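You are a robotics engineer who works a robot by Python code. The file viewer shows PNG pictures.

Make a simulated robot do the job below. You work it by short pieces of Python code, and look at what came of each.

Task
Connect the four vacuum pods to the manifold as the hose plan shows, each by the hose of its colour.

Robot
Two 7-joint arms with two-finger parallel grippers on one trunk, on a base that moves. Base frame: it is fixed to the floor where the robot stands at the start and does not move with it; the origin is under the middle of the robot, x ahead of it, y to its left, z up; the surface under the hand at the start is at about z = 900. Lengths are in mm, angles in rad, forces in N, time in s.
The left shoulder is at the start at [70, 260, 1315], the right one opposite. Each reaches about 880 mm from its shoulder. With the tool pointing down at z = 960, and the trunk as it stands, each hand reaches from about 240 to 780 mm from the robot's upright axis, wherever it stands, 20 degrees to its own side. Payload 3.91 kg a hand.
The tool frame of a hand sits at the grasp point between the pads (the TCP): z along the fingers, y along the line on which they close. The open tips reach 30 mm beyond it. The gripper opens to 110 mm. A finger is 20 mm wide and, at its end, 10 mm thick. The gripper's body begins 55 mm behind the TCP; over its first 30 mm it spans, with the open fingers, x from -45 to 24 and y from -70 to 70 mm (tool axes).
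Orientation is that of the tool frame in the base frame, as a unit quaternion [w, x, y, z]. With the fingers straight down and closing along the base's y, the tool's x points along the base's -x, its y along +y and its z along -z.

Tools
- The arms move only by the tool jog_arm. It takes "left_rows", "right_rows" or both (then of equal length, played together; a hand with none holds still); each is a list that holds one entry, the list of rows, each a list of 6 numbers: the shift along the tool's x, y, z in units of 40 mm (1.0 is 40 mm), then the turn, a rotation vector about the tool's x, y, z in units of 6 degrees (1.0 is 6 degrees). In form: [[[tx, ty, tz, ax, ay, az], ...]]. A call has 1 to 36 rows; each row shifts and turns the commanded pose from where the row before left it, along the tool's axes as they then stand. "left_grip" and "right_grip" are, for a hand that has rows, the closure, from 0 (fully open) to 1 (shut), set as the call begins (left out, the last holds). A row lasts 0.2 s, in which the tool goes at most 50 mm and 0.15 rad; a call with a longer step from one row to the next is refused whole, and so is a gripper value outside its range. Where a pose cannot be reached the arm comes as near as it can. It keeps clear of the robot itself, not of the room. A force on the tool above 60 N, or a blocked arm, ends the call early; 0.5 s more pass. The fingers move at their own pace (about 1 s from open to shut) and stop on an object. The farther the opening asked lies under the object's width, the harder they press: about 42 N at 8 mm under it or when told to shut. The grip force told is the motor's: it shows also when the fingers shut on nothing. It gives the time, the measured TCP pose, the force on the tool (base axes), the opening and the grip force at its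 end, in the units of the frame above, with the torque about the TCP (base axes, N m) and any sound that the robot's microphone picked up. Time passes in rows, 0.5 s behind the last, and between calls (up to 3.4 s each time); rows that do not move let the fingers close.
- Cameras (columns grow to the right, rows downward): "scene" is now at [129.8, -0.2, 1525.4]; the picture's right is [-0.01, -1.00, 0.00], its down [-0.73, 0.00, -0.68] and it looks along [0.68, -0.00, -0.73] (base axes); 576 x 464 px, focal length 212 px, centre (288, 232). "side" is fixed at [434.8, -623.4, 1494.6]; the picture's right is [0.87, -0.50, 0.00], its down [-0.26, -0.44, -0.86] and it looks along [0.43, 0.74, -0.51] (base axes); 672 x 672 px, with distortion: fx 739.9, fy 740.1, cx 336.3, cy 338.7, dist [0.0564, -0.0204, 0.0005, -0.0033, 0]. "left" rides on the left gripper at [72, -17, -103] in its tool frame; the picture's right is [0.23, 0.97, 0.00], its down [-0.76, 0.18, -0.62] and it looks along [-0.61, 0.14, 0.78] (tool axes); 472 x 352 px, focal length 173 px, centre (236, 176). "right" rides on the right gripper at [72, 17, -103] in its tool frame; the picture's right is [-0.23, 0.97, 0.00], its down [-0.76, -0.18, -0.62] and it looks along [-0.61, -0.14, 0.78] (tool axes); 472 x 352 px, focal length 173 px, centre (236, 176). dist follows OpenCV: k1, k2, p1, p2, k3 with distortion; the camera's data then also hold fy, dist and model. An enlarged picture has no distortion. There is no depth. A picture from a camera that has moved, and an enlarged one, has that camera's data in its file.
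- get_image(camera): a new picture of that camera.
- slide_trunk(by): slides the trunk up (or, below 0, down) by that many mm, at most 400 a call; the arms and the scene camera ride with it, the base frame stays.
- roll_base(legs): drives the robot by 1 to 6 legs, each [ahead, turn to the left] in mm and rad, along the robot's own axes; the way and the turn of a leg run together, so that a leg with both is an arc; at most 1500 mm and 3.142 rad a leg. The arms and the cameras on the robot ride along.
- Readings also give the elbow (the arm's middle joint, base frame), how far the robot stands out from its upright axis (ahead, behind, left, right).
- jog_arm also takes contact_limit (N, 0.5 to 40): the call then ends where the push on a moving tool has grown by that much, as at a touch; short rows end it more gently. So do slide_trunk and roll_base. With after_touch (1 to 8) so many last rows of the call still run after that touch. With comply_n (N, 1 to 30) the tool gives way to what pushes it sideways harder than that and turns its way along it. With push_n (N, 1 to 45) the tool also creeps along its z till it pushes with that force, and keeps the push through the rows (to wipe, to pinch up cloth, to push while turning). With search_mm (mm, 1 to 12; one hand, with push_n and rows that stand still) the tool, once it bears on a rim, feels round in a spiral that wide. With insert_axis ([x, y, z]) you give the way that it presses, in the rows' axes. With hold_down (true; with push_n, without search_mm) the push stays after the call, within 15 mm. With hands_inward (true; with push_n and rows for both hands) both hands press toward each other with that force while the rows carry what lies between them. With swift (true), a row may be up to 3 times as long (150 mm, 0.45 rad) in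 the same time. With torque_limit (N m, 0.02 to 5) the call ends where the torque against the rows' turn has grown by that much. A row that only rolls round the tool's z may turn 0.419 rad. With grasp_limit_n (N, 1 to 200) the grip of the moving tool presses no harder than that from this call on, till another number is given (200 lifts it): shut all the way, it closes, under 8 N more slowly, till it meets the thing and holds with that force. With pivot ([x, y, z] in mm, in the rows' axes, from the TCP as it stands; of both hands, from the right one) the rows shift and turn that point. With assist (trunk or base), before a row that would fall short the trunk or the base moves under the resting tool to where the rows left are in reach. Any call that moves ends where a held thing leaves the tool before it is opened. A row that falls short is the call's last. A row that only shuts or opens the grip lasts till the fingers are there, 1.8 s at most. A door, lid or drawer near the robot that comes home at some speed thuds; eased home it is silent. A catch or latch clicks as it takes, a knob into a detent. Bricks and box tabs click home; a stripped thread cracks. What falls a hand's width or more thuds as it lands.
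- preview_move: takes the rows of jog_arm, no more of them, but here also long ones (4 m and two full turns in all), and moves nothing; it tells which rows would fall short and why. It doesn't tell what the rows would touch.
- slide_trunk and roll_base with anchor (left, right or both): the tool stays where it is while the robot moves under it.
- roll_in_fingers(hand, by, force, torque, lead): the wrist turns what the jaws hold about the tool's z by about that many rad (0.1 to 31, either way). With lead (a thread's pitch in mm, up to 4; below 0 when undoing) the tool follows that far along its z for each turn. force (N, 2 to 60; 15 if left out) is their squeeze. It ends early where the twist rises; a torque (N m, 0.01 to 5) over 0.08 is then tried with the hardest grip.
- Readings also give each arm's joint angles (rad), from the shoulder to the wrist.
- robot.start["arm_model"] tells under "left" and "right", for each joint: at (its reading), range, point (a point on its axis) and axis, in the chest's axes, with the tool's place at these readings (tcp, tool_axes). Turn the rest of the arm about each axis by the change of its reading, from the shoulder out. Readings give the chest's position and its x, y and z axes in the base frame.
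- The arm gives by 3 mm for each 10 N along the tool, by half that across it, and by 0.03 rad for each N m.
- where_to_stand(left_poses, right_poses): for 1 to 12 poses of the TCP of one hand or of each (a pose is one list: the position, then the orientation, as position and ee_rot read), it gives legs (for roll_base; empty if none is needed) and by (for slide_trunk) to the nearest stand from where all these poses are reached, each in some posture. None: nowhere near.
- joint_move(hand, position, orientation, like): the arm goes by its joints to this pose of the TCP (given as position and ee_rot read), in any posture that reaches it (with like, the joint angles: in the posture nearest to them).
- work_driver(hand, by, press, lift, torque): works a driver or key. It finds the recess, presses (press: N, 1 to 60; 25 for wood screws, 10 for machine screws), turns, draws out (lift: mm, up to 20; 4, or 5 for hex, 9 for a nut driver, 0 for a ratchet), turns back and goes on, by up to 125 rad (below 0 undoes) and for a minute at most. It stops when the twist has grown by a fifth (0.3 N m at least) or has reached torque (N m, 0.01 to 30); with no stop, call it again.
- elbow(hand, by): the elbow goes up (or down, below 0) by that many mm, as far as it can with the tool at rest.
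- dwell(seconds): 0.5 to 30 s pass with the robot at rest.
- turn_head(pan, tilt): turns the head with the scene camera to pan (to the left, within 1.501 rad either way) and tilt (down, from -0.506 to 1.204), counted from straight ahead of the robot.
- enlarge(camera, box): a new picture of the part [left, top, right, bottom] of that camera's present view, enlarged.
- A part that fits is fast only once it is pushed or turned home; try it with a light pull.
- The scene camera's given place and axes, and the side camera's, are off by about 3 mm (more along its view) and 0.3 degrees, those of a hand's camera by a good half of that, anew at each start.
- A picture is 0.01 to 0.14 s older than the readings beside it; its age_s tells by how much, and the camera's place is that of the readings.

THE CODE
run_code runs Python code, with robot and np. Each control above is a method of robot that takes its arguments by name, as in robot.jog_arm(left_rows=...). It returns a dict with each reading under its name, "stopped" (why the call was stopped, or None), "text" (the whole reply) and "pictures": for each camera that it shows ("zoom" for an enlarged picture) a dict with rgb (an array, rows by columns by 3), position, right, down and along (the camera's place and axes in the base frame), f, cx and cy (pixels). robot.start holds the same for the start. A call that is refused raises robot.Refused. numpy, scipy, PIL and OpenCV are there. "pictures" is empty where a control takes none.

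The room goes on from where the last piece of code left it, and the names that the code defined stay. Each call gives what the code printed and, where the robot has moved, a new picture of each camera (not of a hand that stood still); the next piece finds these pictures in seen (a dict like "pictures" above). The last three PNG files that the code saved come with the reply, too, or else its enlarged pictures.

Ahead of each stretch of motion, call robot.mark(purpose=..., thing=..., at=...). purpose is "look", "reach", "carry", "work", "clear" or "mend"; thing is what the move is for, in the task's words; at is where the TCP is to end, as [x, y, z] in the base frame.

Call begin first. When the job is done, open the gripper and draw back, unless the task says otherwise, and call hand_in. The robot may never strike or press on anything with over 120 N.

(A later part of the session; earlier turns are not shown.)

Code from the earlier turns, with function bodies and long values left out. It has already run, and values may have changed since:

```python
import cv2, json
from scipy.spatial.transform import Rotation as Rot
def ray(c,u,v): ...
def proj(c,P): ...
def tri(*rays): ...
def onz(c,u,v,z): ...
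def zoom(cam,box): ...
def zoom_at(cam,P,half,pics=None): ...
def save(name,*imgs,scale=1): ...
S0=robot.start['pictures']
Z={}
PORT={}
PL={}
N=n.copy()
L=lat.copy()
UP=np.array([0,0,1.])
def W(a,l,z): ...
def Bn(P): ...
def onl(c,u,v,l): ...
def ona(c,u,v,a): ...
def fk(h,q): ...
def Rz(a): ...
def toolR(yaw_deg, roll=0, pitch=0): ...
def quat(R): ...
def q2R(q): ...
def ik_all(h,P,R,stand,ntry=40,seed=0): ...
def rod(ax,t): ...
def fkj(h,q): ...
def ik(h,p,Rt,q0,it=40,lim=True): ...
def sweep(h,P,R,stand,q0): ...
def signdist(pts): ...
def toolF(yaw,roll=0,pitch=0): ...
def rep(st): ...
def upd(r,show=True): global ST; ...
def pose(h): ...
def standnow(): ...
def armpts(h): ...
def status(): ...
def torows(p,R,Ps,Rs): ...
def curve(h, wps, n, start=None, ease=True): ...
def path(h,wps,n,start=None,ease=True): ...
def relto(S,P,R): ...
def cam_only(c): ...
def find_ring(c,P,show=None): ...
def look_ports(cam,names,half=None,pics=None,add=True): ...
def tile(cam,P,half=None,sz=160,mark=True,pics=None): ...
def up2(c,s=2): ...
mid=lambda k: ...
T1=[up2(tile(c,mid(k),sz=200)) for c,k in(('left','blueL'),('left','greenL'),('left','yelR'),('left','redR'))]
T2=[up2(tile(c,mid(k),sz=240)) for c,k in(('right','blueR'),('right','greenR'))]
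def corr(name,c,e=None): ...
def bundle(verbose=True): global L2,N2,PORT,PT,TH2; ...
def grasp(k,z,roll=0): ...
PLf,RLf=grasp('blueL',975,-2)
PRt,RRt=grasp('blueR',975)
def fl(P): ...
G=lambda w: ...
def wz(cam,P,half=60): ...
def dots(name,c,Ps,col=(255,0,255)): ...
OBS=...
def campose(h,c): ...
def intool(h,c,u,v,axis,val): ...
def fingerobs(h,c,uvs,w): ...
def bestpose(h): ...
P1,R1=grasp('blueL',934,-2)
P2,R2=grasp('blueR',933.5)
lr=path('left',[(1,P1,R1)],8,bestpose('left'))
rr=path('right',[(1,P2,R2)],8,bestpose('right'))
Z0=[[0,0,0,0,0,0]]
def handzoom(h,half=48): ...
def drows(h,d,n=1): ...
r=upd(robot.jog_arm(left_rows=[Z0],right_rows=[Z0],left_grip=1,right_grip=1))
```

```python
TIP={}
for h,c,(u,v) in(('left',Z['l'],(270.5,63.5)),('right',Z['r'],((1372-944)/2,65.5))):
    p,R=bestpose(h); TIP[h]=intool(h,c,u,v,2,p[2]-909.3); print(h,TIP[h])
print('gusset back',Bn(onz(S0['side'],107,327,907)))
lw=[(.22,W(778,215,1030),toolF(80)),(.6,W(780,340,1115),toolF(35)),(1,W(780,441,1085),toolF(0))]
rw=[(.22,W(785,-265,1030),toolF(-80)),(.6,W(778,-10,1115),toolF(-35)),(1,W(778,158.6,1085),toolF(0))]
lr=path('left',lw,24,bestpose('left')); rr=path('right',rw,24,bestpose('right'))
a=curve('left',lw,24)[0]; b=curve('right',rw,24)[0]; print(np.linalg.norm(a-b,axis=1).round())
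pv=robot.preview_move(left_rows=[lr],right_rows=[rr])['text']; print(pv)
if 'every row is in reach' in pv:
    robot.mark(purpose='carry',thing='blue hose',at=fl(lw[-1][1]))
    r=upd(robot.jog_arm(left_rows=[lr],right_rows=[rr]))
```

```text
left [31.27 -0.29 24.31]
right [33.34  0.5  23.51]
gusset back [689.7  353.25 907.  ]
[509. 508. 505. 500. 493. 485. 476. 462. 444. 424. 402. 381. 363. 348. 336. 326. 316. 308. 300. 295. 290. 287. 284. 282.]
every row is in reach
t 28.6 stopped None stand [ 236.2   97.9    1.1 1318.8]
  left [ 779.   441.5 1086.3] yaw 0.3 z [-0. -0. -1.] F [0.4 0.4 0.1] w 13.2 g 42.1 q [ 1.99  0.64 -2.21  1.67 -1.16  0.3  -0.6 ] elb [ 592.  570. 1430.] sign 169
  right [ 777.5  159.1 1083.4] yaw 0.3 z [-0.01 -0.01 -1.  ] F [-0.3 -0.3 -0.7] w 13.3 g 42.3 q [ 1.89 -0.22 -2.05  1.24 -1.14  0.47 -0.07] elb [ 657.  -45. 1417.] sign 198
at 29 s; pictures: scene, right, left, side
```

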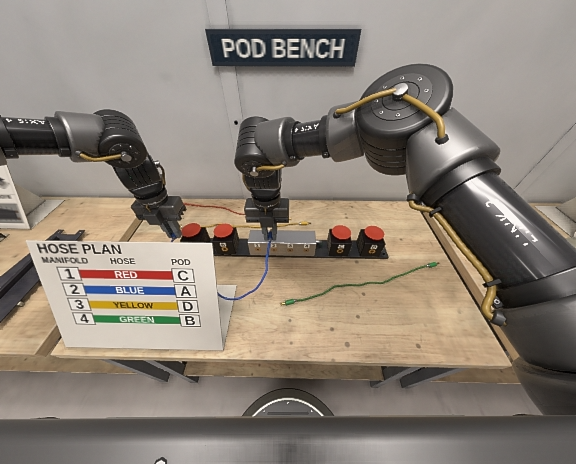

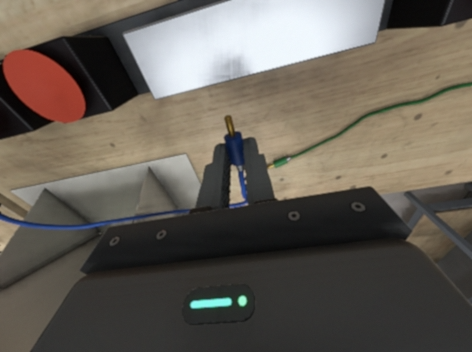

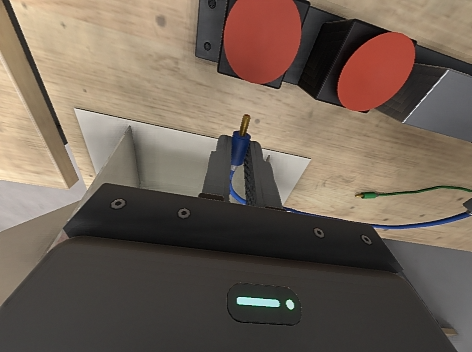

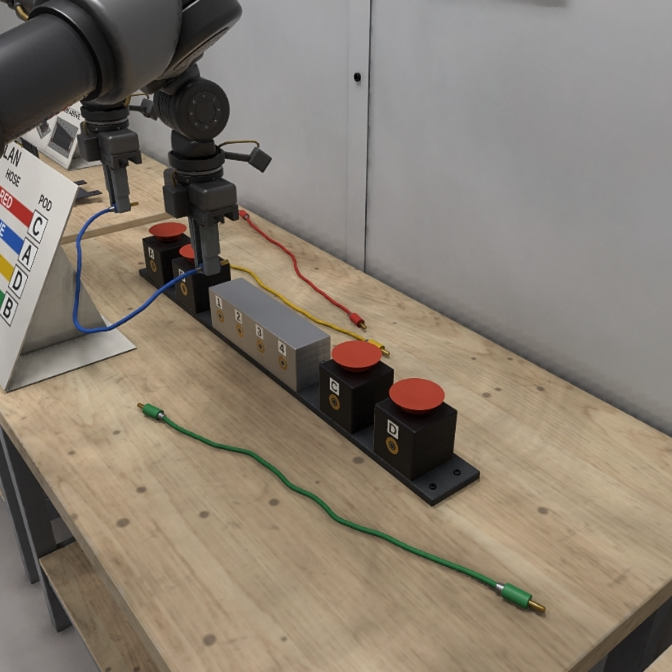

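```python
def pre(h,k,gap,R=None,dz=0,dl=0):
    R=toolF(0) if R is None else R
    return PORT[k]-N*gap+UP*dz+L*dl-R@TIP[h],R
P1,R1=pre('left','A',8); P2,R2=pre('right','2',8)
lr=path('left',[(1,P1,R1)],9,bestpose('left')); rr=path('right',[(1,P2,R2)],9,bestpose('right'))
pv=robot.preview_move(left_rows=[lr],right_rows=[rr])['text']; print(pv,Bn(P1),Bn(P2))
if 'every row is in reach' in pv:
    robot.mark(purpose='carry',thing='blue hose',at=fl(P2))
    r=upd(robot.jog_arm(left_rows=[lr],right_rows=[rr]))
print(Bn(bestpose('left')[0]),Bn(bestpose('right')[0]))
Z['l']=handzoom('left'); Z['r']=handzoom('right')
def tipw(h):
    p,R=bestpose(h); return p+R@TIP[h]
save('a.png',dots('left',Z['l'],[campose('left',Z['l'])[0]+campose('left',Z['l'])[1]@TIP['left']]),dots('right',Z['r'],[campose('right',Z['r'])[0]+campose('right',Z['r'])[1]@TIP['right']]),scale=2)
Z['s1']=up2(tile('side',PORT['A'],sz=300)); Z['s2']=up2(tile('side',PORT['2'],sz=300))
save('b.png',dots('side',Z['s1'],[PORT['A'],tipw('left')]),dots('side',Z['s2'],[PORT['2'],tipw('right')]))
Z['c2']=up2(tile('scene',PORT['2'],sz=200),3)
save('c.png',dots('scene',Z['c2'],[PORT['2'],tipw('right')]))
```

```text
every row is in reach [778.4  440.75 970.59] [776.44 159.11 969.79]
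t 30.9 stopped None stand [ 235.7   97.8    1.1 1317.5]
  left [777.8 441.5 969.3] yaw -0.3 z [ 0. -0. -1.] F [ 0.7  0.2 -0.2] w 13.2 g 42.0 q [ 1.71  0.64 -2.17  1.58 -1.06  0.11 -0.66] elb [ 611.  574. 1345.] sign 123
  right [775.5 156.3 969.4] yaw 0.4 z [ 0.  0. -1.] F [ 0.6  0.3 -0.5] w 13.3 g 41.8 q [ 1.66 -0.24 -2.13  1.16 -1.06  0.3  -0.1 ] elb [ 670.  -39. 1333.] sign 160
[777.94 441.37 968.95] [775.87 157.48 969.68]
at 31 s; pictures: scene, right, left, side, a.png, b.png, c.png
```

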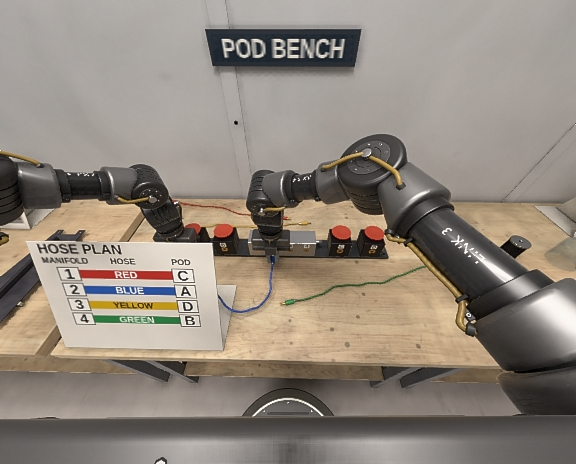

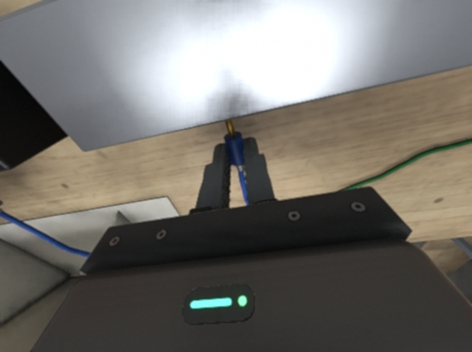

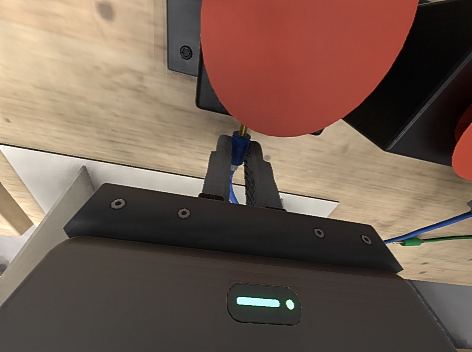

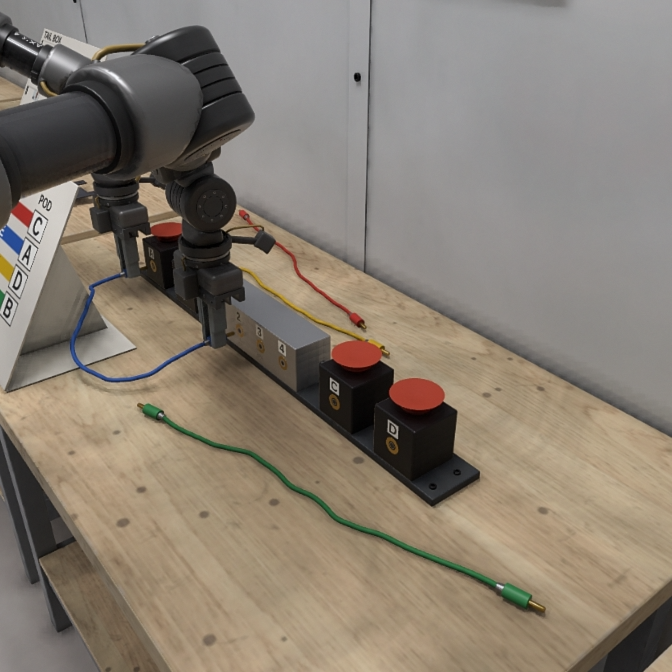

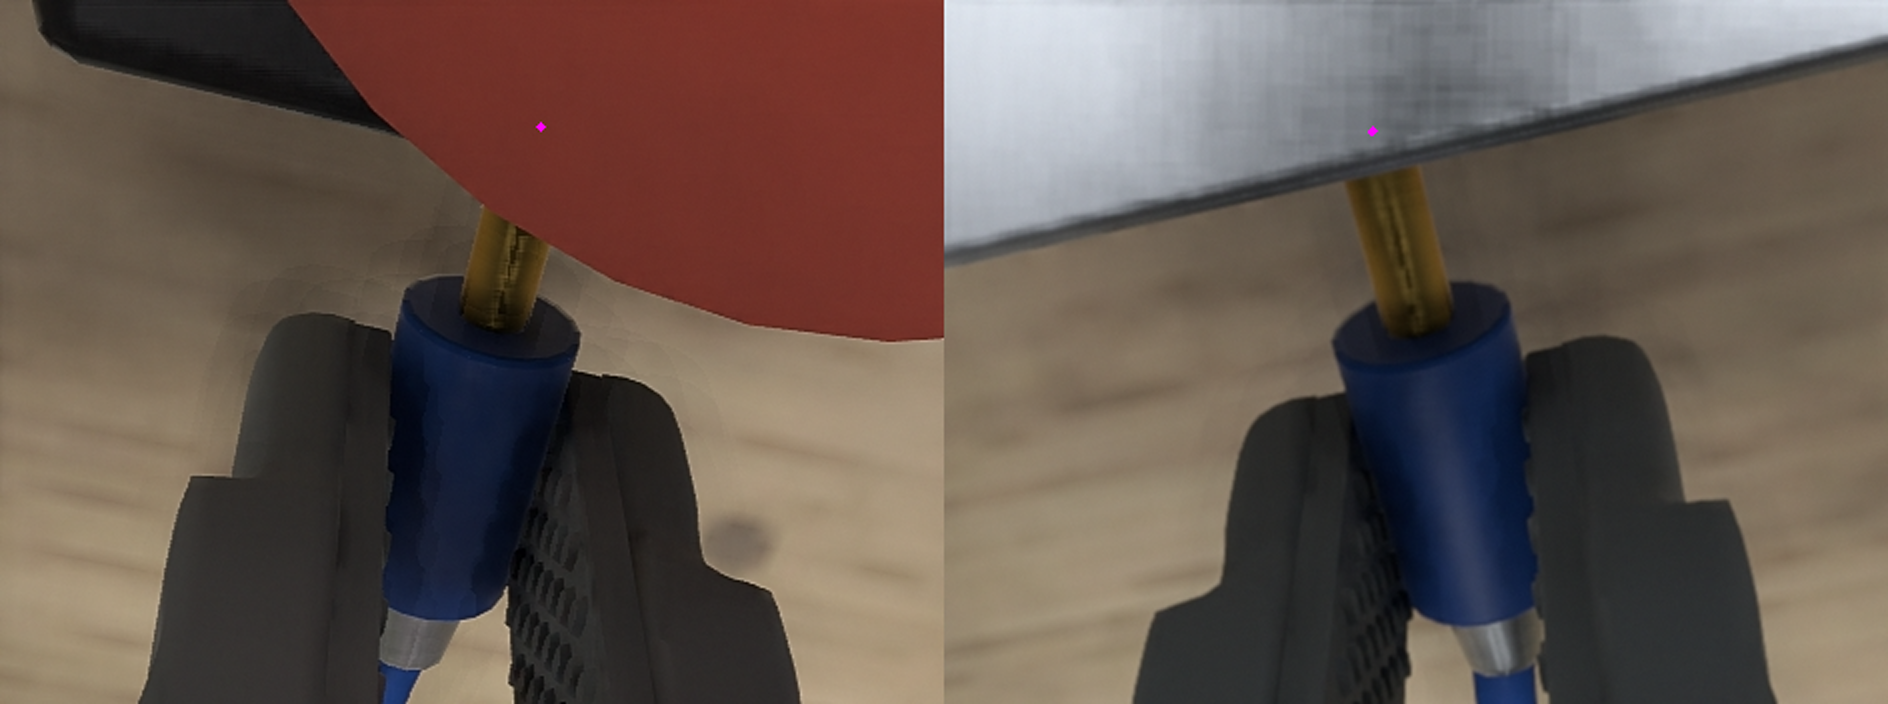

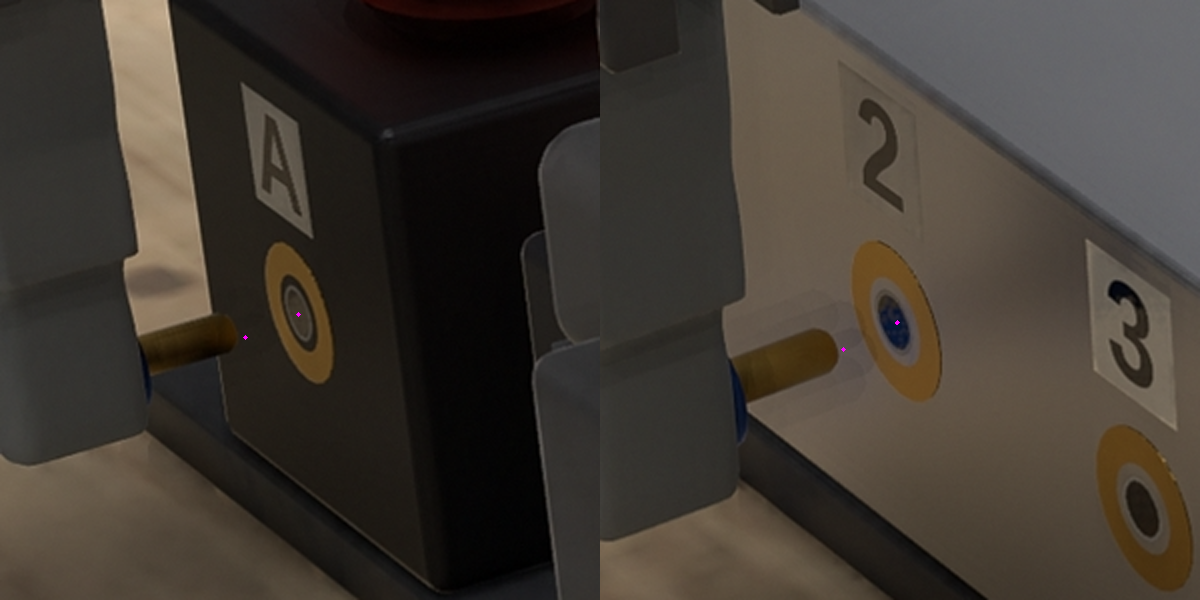

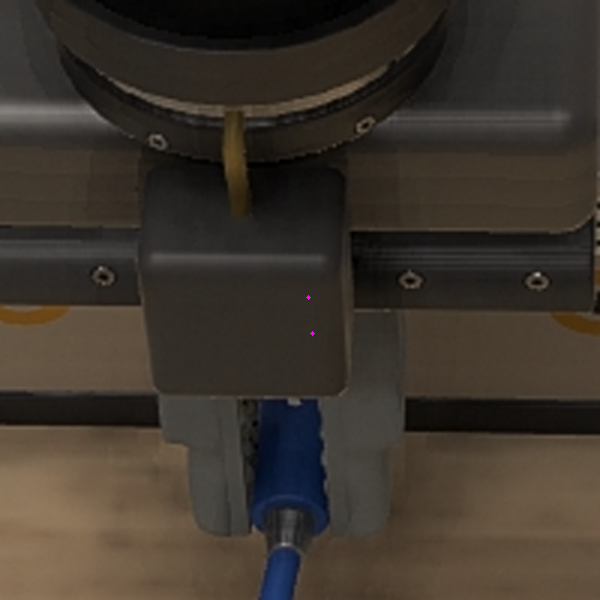

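```python
p,R=bestpose('right'); tail=p+R@(TIP['right']-[42,0,0])
print('pred sleeve rear',proj(corr('scene',Z['c2']),tail), 'seen',Bn(ona(corr('scene',Z['c2']),290,516,tail@N)),'pred',Bn(tail))
for h,c,uv in(('left',Z['s1'],(233,330)),('right',Z['s2'],(232,347))):
    t=tipw(h); print(h,Bn(t),'side on l',Bn(onl(corr('side',c),*uv,t@L)),'on z',Bn(onz(corr('side',c),*uv,t[2])))
Z['l2']=zoom('left',[180,40,340,159]); Z['r2']=zoom('right',[50,100,130,160]); Z['r3']=zoom('left',[320,50,472,163])
save('a.png',Z['l2']['rgb'],Z['r2']['rgb'],scale=2)
```

```text
pred sleeve rear [298.81 515.3 ] seen [767.22 158.62 945.94] pred [767.22 156.96 946.16]
left [809.31 441.45 944.78] side on l [807.53 441.45 946.55] on z [809.02 445.05 944.78]
right [809.22 157.22 946.19] side on l [807.62 157.22 947.08] on z [808.36 158.56 946.19]
at 31 s; pictures: a.png
```

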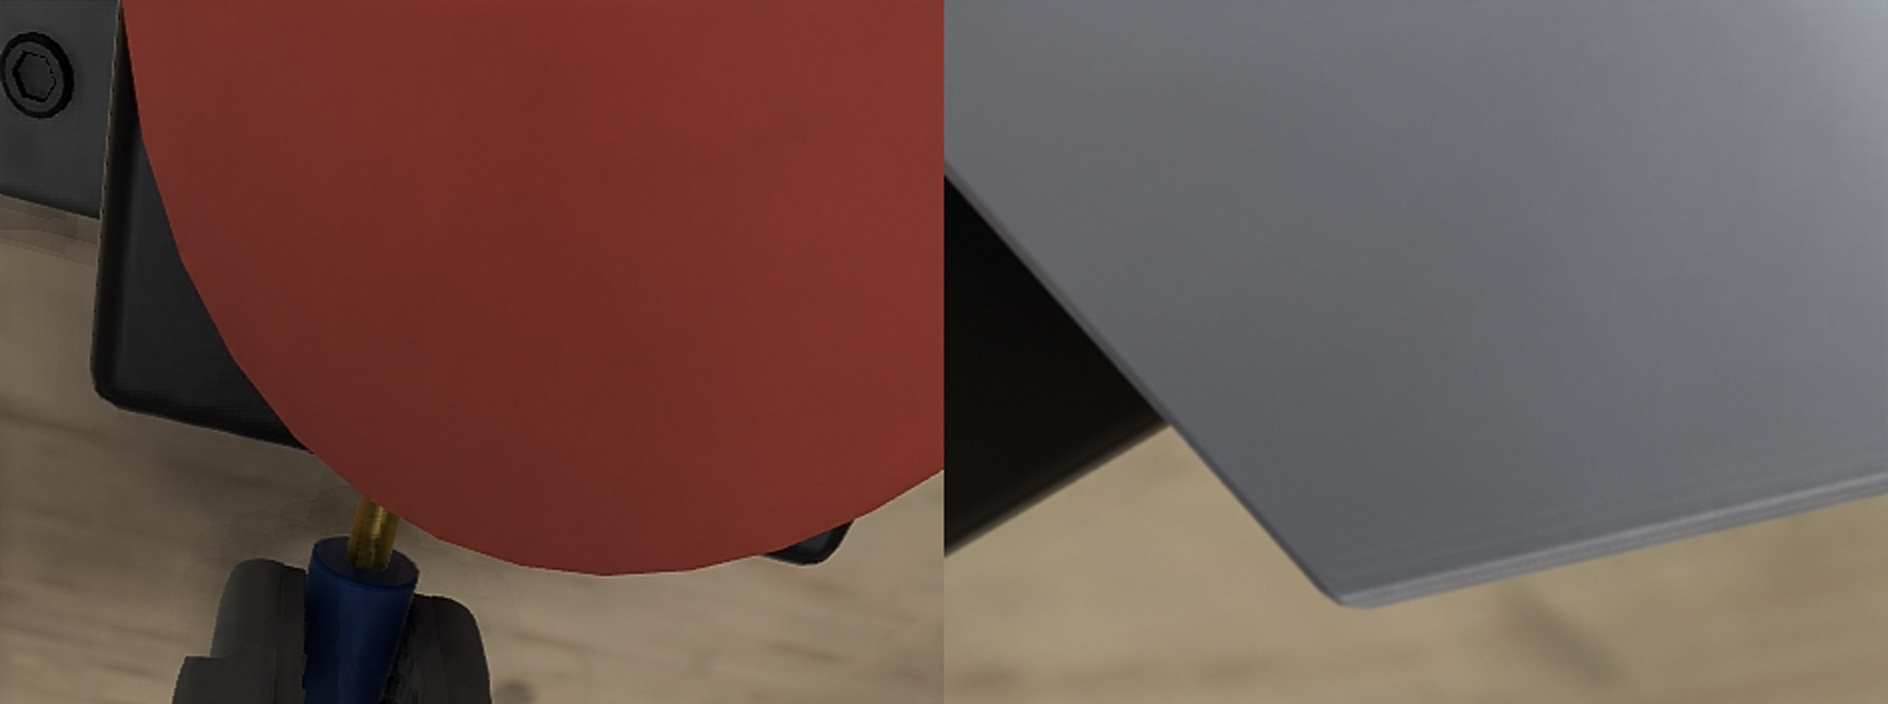

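```python
a=intool('left',Z['l2'],91/2,401/2,2,-14); b=intool('left',Z['l2'],826/2,568/2,2,-14); print(a,b,(a+b)/2)
print(intool('right',Z['r2'],(1343-944)/2,611/2,2,-14))
robot.mark(purpose='work',thing='blue hose into manifold port 2',at=fl(PORT['2']+N*16-toolF(0)@TIP['right']))
r=upd(robot.jog_arm(right_rows=[Z0*3],push_n=20,search_mm=4,insert_axis=[1,0,0])); print(r['text'])
print('tip',Bn(tipw('right')))
Z['s2']=up2(tile('side',PORT['2'],sz=300)); Z['r']=handzoom('right')
save('b.png',Z['s2']['rgb'],Z['r']['rgb'])
```

```text
[ 41.65 -31.94 -14.  ] [ 42.23  36.88 -14.  ] [ 41.94   2.47 -14.  ]
[ 44.41 -83.65 -14.  ]
t 35.4 stopped stopped in row 3 (right hand): it sank and bears again, or is held from two sides; the commanded pose is now the measured one stand [ 235.    96.8    1.1 1317.2]
  left [777.6 440.3 970.2] yaw -0.3 z [ 0.01 -0.   -1.  ] F [ 0.  -1.3 -0.7] w 13.2 g 42.4 q [ 1.71  0.64 -2.16  1.58 -1.06  0.1  -0.66] elb [ 613.  572. 1345.] sign 123
  right [798.4 157.3 971.2] yaw -0.2 z [-0.06 -0.01 -1.  ] F [-7.5 -0.7  3.8] w 13.3 g 41.9 q [ 1.63 -0.31 -2.2   0.92 -1.08  0.48 -0.23] elb [ 661.  -15. 1322.] sign 176
time_s: 35.4
left_position: [707.7, 545.6, 970.2]
left_ee_rot: [0.001, 0.998, 0.068, 0.003]
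left_ft_force: [0.2, -1.3, -0.7]
left_mean force: [0.11, 0.05, -0.13]
left_moment: [0.0, 0.03, 0.01]
left_grip_width: 13.2
left_grasp_force: 42.4
left_joint angles: [1.712, 0.635, -2.164, 1.585, -1.056, 0.105, -0.656]
left_elbow: [526.6, 653.0, 1345.4]
right_position: [768.2, 268.4, 971.2]
right_ee_rot: [0.005, 0.997, 0.069, -0.028]
right_ft_force: [-7.3, -1.7, 3.8]
right_mean force: [-4.55, -1.55, 0.39]
right_moment: [-0.05, -0.07, -0.04]
right_grip_width: 13.3
right_grasp_force: 41.9
right_joint angles: [1.634, -0.309, -2.204, 0.922, -1.079, 0.483, -0.227]
right_elbow: [656.7, 78.8, 1322.2]
right joints allow a turn about the tool's z of: [3.491, -3.142]
the right tool went since the first touch: [8.0, 1.4, 1.5]
trunk travel left (down, up): [-828.0, 112.0]
robot x, y, heading: [217.7, 130.5, 0.161]
stands out: [672.0, 284.0, 547.0, 332.0]
chest position: [219.0, 129.0, 1317.2]
chest axes: [[0.9864, 0.1646, 0.0005], [-0.1646, 0.9864, 0.0004], [-0.0004, -0.0004, 1.0]]
head pan, tilt: [-0.005, 0.822]
stopped in row 3 (right hand): it sank and bears again, or is held from two sides; the commanded pose is now the measured one
tip [831.35 157.58 946.5 ]
at 35 s; pictures: scene, right, side, b.png
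```

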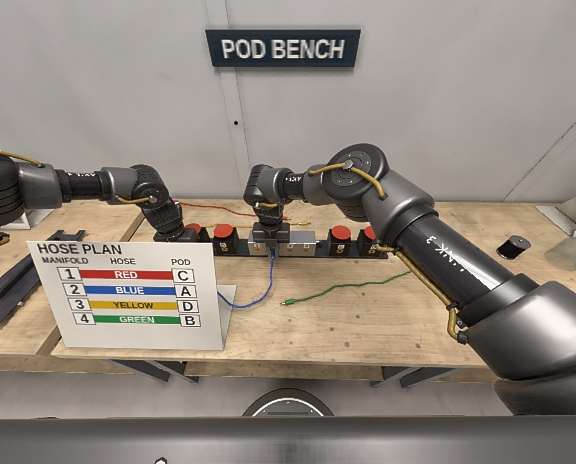

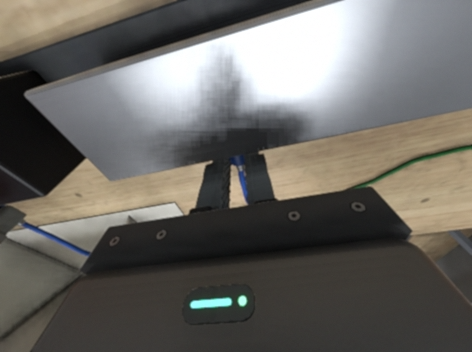

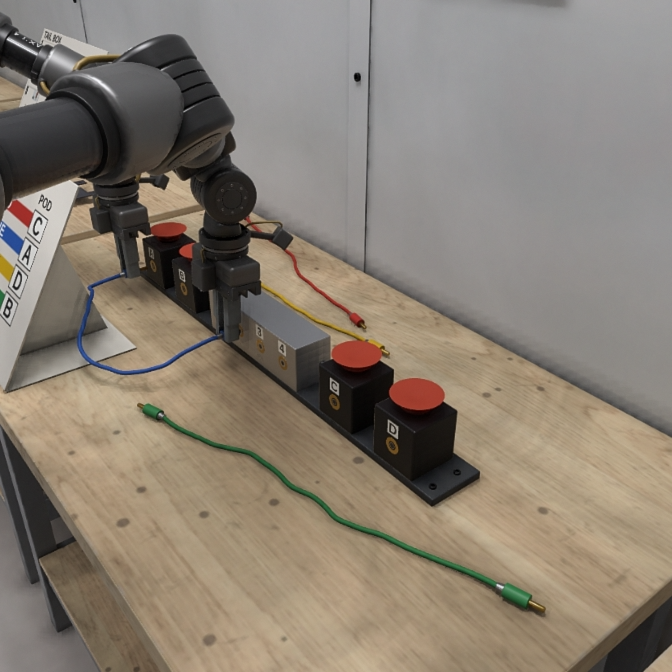

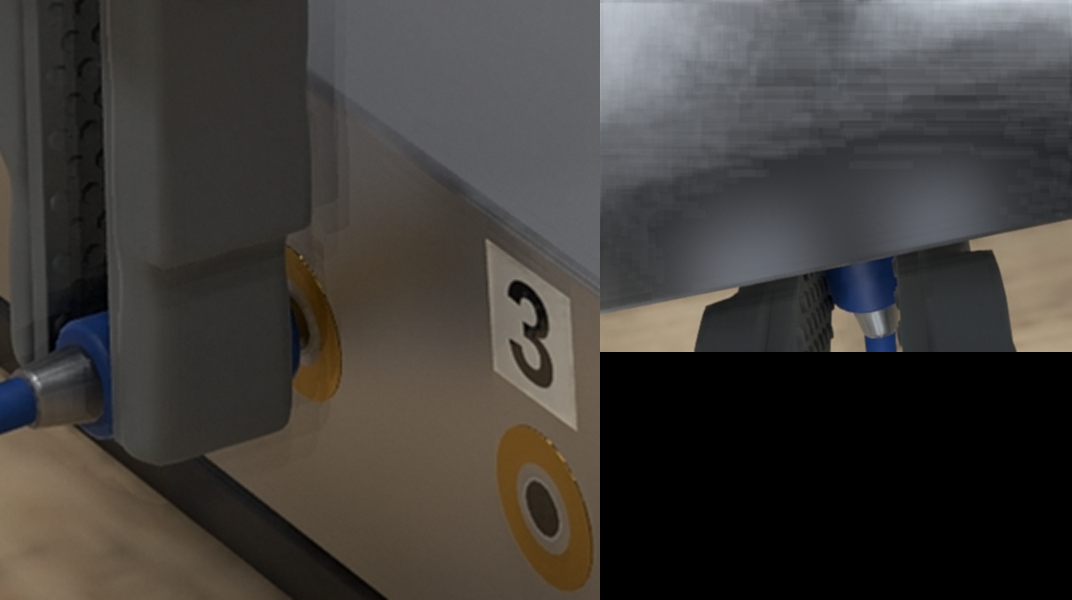

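```python
c=corr('side',Z['s2'])
print('cone end',Bn(onl(c,30,400,158.6)),'sleeve rear',Bn(onl(c,84,377,158.6)))
def overlay(name,c,tip,ax,col=(255,0,255)):
    im=c['rgb'].copy(); c2=corr(name,c); u=np.cross(ax,UP); u/=np.linalg.norm(u); v=np.cross(u,ax)
    for d,rad in((0,2.6),(16,7),(42,7),(50,3.2)):
        pts=np.array([proj(c2,tip-ax*d+rad*(np.cos(t)*u+np.sin(t)*v))-0.5 for t in np.linspace(0,6.283,30)])
        cv2.polylines(im,[(pts*4).round().astype(np.int32)],True,col,1,cv2.LINE_AA,shift=2)
    return im
Z['s2']=up2(tile('side',PORT['2']-N*14,sz=300))
p,R=bestpose('right')
Z['c2']=up2(tile('scene',PORT['2']-N*20,sz=150),4)
save('a.png',overlay('side',Z['s2'],tipw('right'),R[:,0]),overlay('side',Z['s2'],PORT['2']+16*N,N,(0,255,0)),overlay('scene',Z['c2'],PORT['2']+16*N,N,(0,255,0)))
Z['r']=handzoom('right'); p,R=campose('right',Z['r'])
save('b.png',overlay('right',up2(Z['r']),p+R@TIP['right'],R[:,0]))
print(Bn(p),Bn(R[:,2]))
```

```text
cone end [780.24 158.6  948.77] sleeve rear [787.78 158.6  949.29]
[800.43 159.26 972.54] [-0.06 -0.   -1.  ]
at 35 s; pictures: a.png, b.png
```

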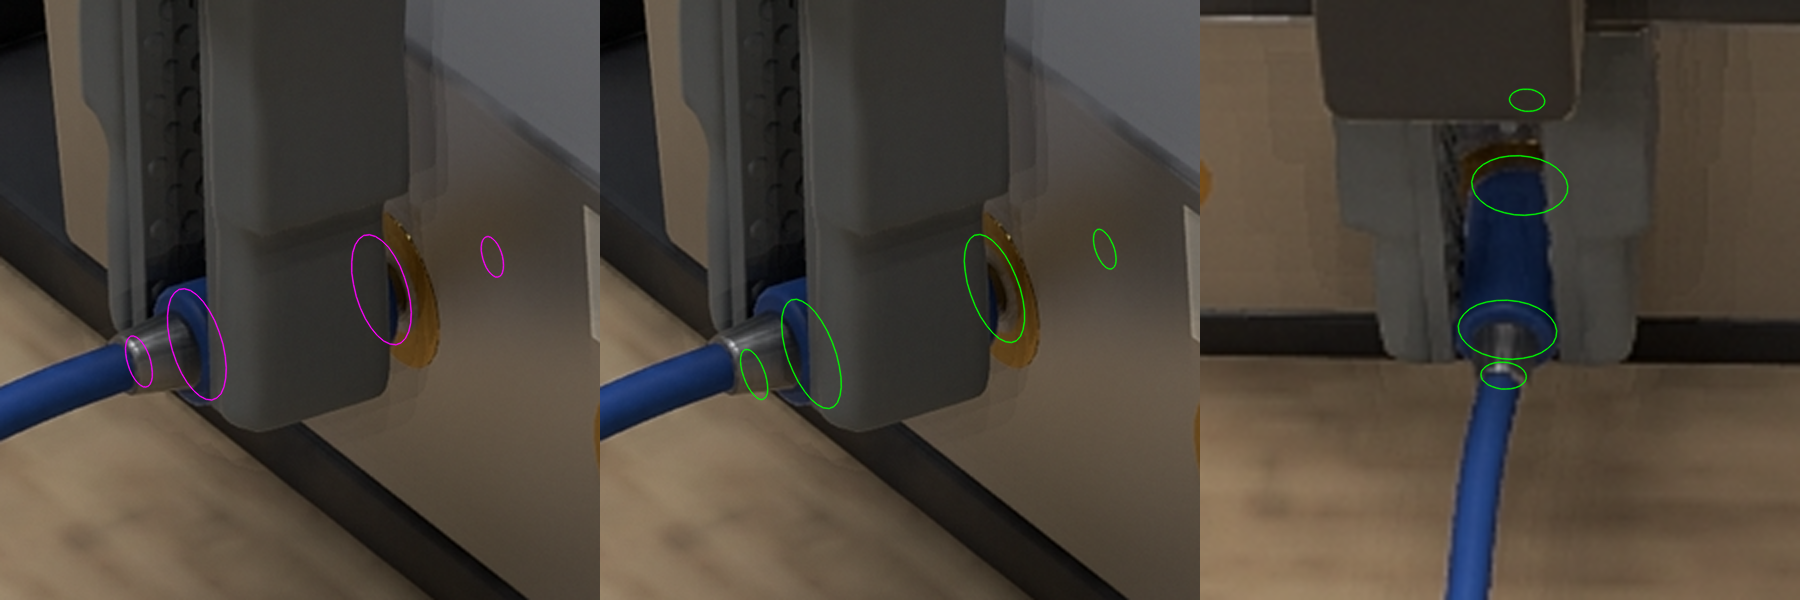

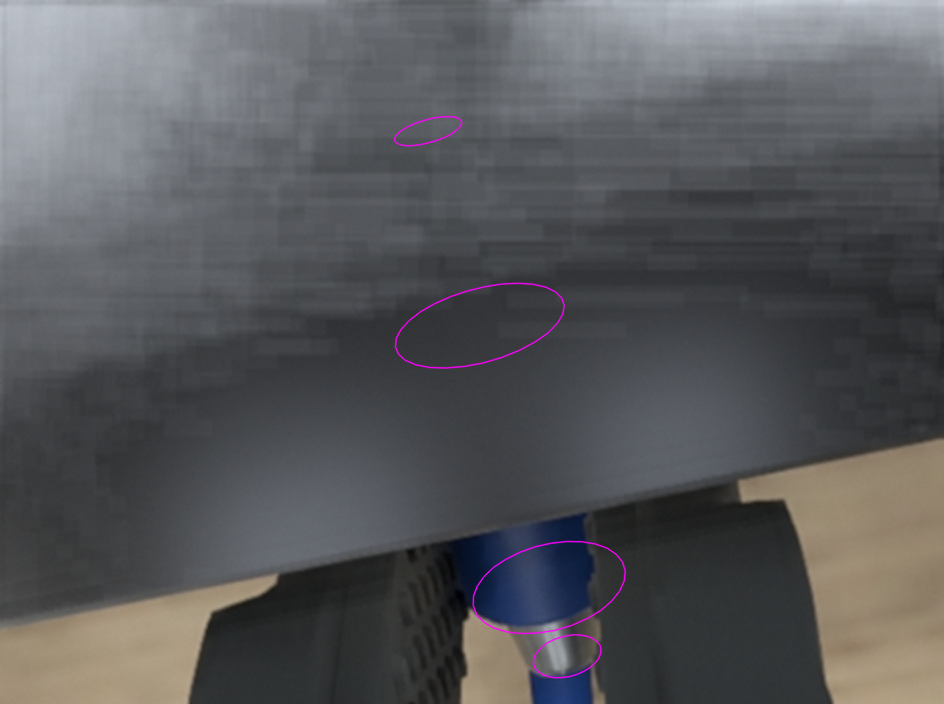

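```python
p,R=bestpose('right'); pv_=TIP['right']-[7,0,0]; piv=p+R@pv_; print(Bn(piv))
R2=toolF(0); P2=piv-R2@pv_-N*0.7
rows=path('right',[(1,P2,R2)],3,(p,R))
robot.mark(purpose='work',thing='blue hose into manifold port 2',at=fl(P2+4*N))
r=upd(robot.jog_arm(right_rows=[rows])); print(r['right_moment'],Bn(tipw('right')))
r=upd(robot.jog_arm(right_rows=[[[1.2/40,0,0,0,0,0]]*9],contact_limit=28)); print(r['text']); print(Bn(tipw('right')))
def check(k):
    s=up2(tile('side',PORT[k]-N*14,sz=300)); c=up2(tile('scene',PORT[k]-N*20,sz=150),4)
    save('a.png',s['rgb'],overlay('side',s,PORT[k]+16*N,N,(0,255,0)),overlay('scene',c,PORT[k]+16*N,N,(0,255,0))); return s,c
Z['s2'],Z['c2']=check('2')
```

```text
[824.36 157.6  946.9 ]
t 36.3 stopped None stand [ 234.6   97.1    1.1 1317.1]
  left [777.  440.2 970.2] yaw -0.3 z [ 0.01 -0.   -1.  ] F [ 0.6  0.3 -0.1] w 13.2 g 41.6 q [ 1.71  0.64 -2.16  1.58 -1.06  0.1  -0.66] elb [ 613.  572. 1345.] sign 123
  right [797.8 157.8 969.9] yaw -0.1 z [-0.01  0.   -1.  ] F [-4.9 -1.1  3. ] w 13.3 g 41.4 q [ 1.64 -0.28 -2.17  1.   -1.06  0.39 -0.18] elb [ 665.  -20. 1325.] sign 172
[-0.03, 0.04, -0.05] [831.54 157.86 946.76]
t 38.4 stopped None stand [ 231.8   96.8    1.1 1316.5]
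  left [776.1 440.8 971.3] yaw -0.2 z [ 0.01 -0.   -1.  ] F [0.2 0.5 0. ] w 13.2 g 41.8 q [ 1.72  0.64 -2.16  1.59 -1.06  0.11 -0.65] elb [ 613.  572. 1345.] sign 120
  right [801.9 157.9 969.2] yaw 0.0 z [-0.01  0.   -1.  ] F [-16.2  -2.9   1.1] w 13.3 g 42.2 q [ 1.62 -0.29 -2.14  0.93 -1.11  0.39 -0.25] elb [ 663.  -20. 1318.] sign 176
time_s: 38.4
left_position: [706.1, 545.9, 971.3]
left_ee_rot: [0.001, 0.998, 0.069, 0.003]
left_ft_force: [0.1, 0.5, 0.0]
left_moment: [0.0, -0.01, 0.02]
left_grip_width: 13.2
left_grasp_force: 41.8
left_joint angles: [1.716, 0.637, -2.164, 1.587, -1.059, 0.106, -0.654]
left_elbow: [526.6, 653.0, 1345.4]
right_position: [771.6, 269.5, 969.2]
right_ee_rot: [0.0, 0.997, 0.071, -0.007]
right_ft_force: [-15.6, -5.2, 1.1]
right_moment: [-0.08, 0.17, -0.03]
right_grip_width: 13.3
right_grasp_force: 42.2
right_joint angles: [1.618, -0.288, -2.142, 0.93, -1.114, 0.391, -0.253]
right_elbow: [659.5, 74.1, 1317.6]
right joints allow a turn about the tool's z of: [3.491, -3.142]
trunk travel left (down, up): [-828.0, 112.0]
robot x, y, heading: [217.4, 130.5, 0.161]
stands out: [670.0, 284.0, 548.0, 331.0]
chest position: [215.8, 128.5, 1316.5]
chest axes: [[0.9863, 0.1648, 0.0025], [-0.1648, 0.9863, 0.0001], [-0.0024, -0.0005, 1.0]]
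head pan, tilt: [-0.005, 0.822]
heard: snap
[835.46 157.96 945.61]
at 38 s; pictures: scene, side, a.png
```

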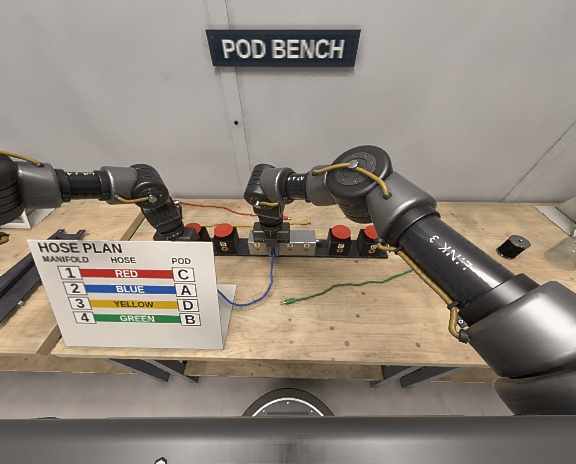

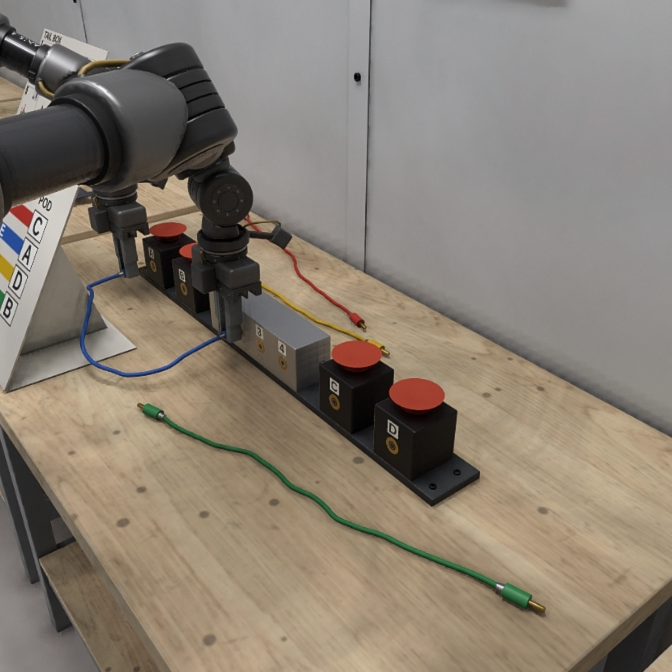

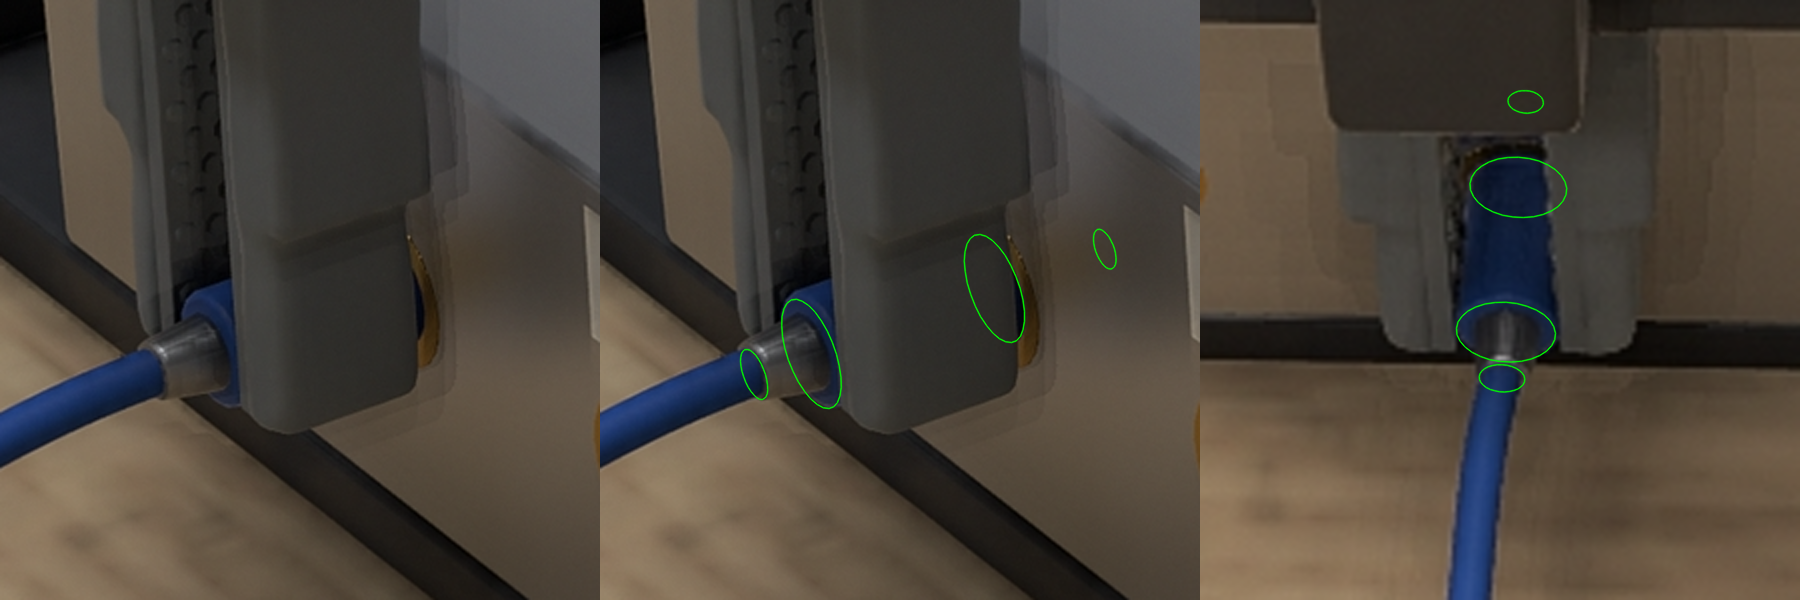

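```python
robot.mark(purpose='work',thing='light pull on blue hose at port 2',at=fl(pose('right')[0]))
r=upd(robot.jog_arm(right_rows=[[[-3/40,0,0,0,0,0]]*4+Z0*2])); print(Bn(r['right_mean force']),r.get('heard'),Bn(tipw('right')))
Z['s2'],Z['c2']=check('2')
```

```text
t 39.7 stopped None stand [ 236.8   98.9    1.1 1315.7]
  left [778.8 442.6 970.1] yaw -0.2 z [ 0. -0. -1.] F [ 0.3 -0.  -0.2] w 13.2 g 42.2 q [ 1.72  0.64 -2.16  1.59 -1.06  0.11 -0.65] elb [ 613.  572. 1345.] sign 124
  right [801.4 157.8 968.7] yaw 0.0 z [ 0.  0. -1.] F [4.5 2.1 3.2] w 13.3 g 41.8 q [ 1.62 -0.26 -2.12  1.   -1.11  0.34 -0.22] elb [ 670.  -30. 1321.] sign 175
[4.54 1.4  2.76] None [835.17 158.5  946.38]
at 40 s; pictures: scene, side, a.png
```

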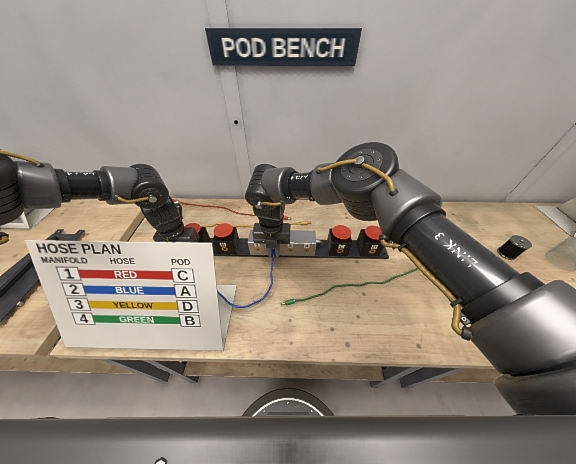

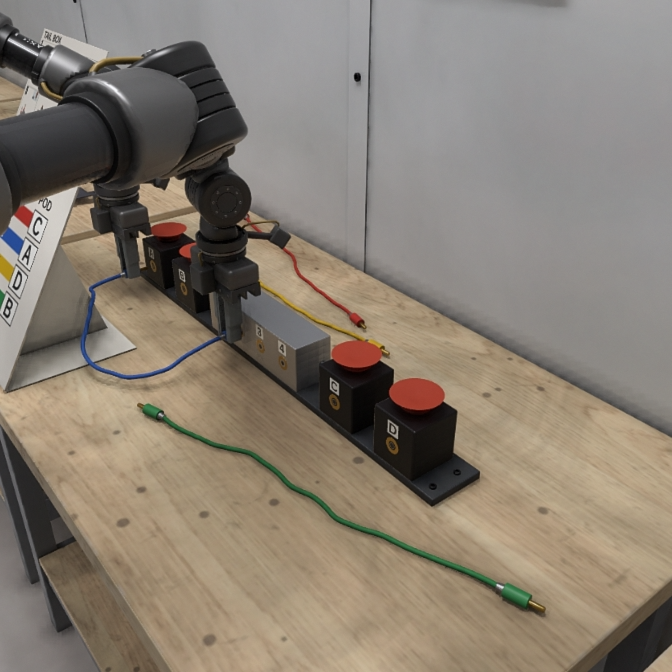

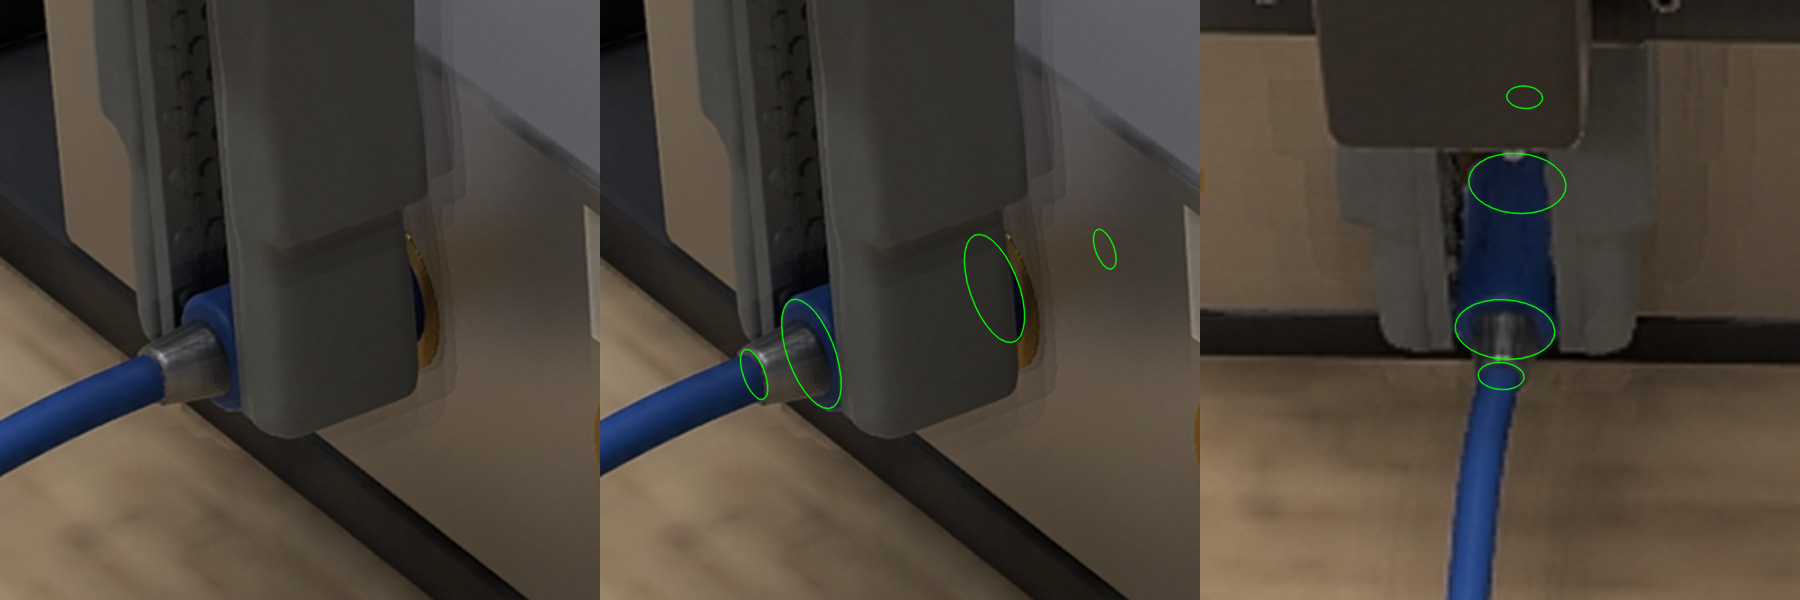

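```python
robot.mark(purpose='work',thing='blue hose into pod A',at=fl(PORT['A']+N*16-toolF(0)@TIP['left']))
lr=drows('left',W(5,-2.2,0.9),2)+drows('left',W(10,0,0),4)
r=upd(robot.jog_arm(left_rows=[lr],right_rows=[Z0*6],right_grip=G(28)) if False else robot.jog_arm(left_rows=[lr[:2]],right_rows=[Z0*2],right_grip=G(28)))
r=upd(robot.jog_arm(left_rows=[lr[2:]],contact_limit=3)); print(r.get('heard'),Bn(tipw('left')))
s,c=check('A')
```

```text
t 41.4 stopped None stand [ 235.9   98.3    1.1 1316.4]
  left [781.5 439.3 970.9] yaw -0.2 z [ 0. -0. -1.] F [-0.3 -0.3 -1.2] w 13.2 g 41.4 q [ 1.72  0.62 -2.16  1.57 -1.06  0.12 -0.66] elb [ 618.  567. 1348.] sign 127
  right [801.1 158.3 971.1] yaw 0.0 z [ 0.  0. -1.] F [ 0.1 -0.6 -0.4] w 28.3 g 0.0 q [ 1.62 -0.27 -2.12  0.99 -1.11  0.34 -0.22] elb [ 668.  -27. 1320.] sign 175
t 43.0 stopped stopped in row 4 (left hand): the force on the tool changed by as much as was asked; the commanded pose now lies on the row's line, as far along as the tool got stand [ 235.5   98.3    1.1 1316.4]
  left [791.1 440.  970.1] yaw -0.2 z [ 0.01 -0.   -1.  ] F [ 0.3 -0.1  1.5] w 13.2 g 42.4 q [ 1.71  0.61 -2.16  1.52 -1.06  0.13 -0.68] elb [ 619.  563. 1345.] sign 130
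  right [801.2 158.4 970.9] yaw 0.0 z [ 0.  0. -1.] F [0.6 0.2 0.6] w 28.3 g 0.0 q [ 1.62 -0.27 -2.12  0.99 -1.11  0.34 -0.22] elb [ 666.  -26. 1322.] sign 174
None [823.13 439.67 946.45]
at 43 s; pictures: scene, right, left, side, a.png
```

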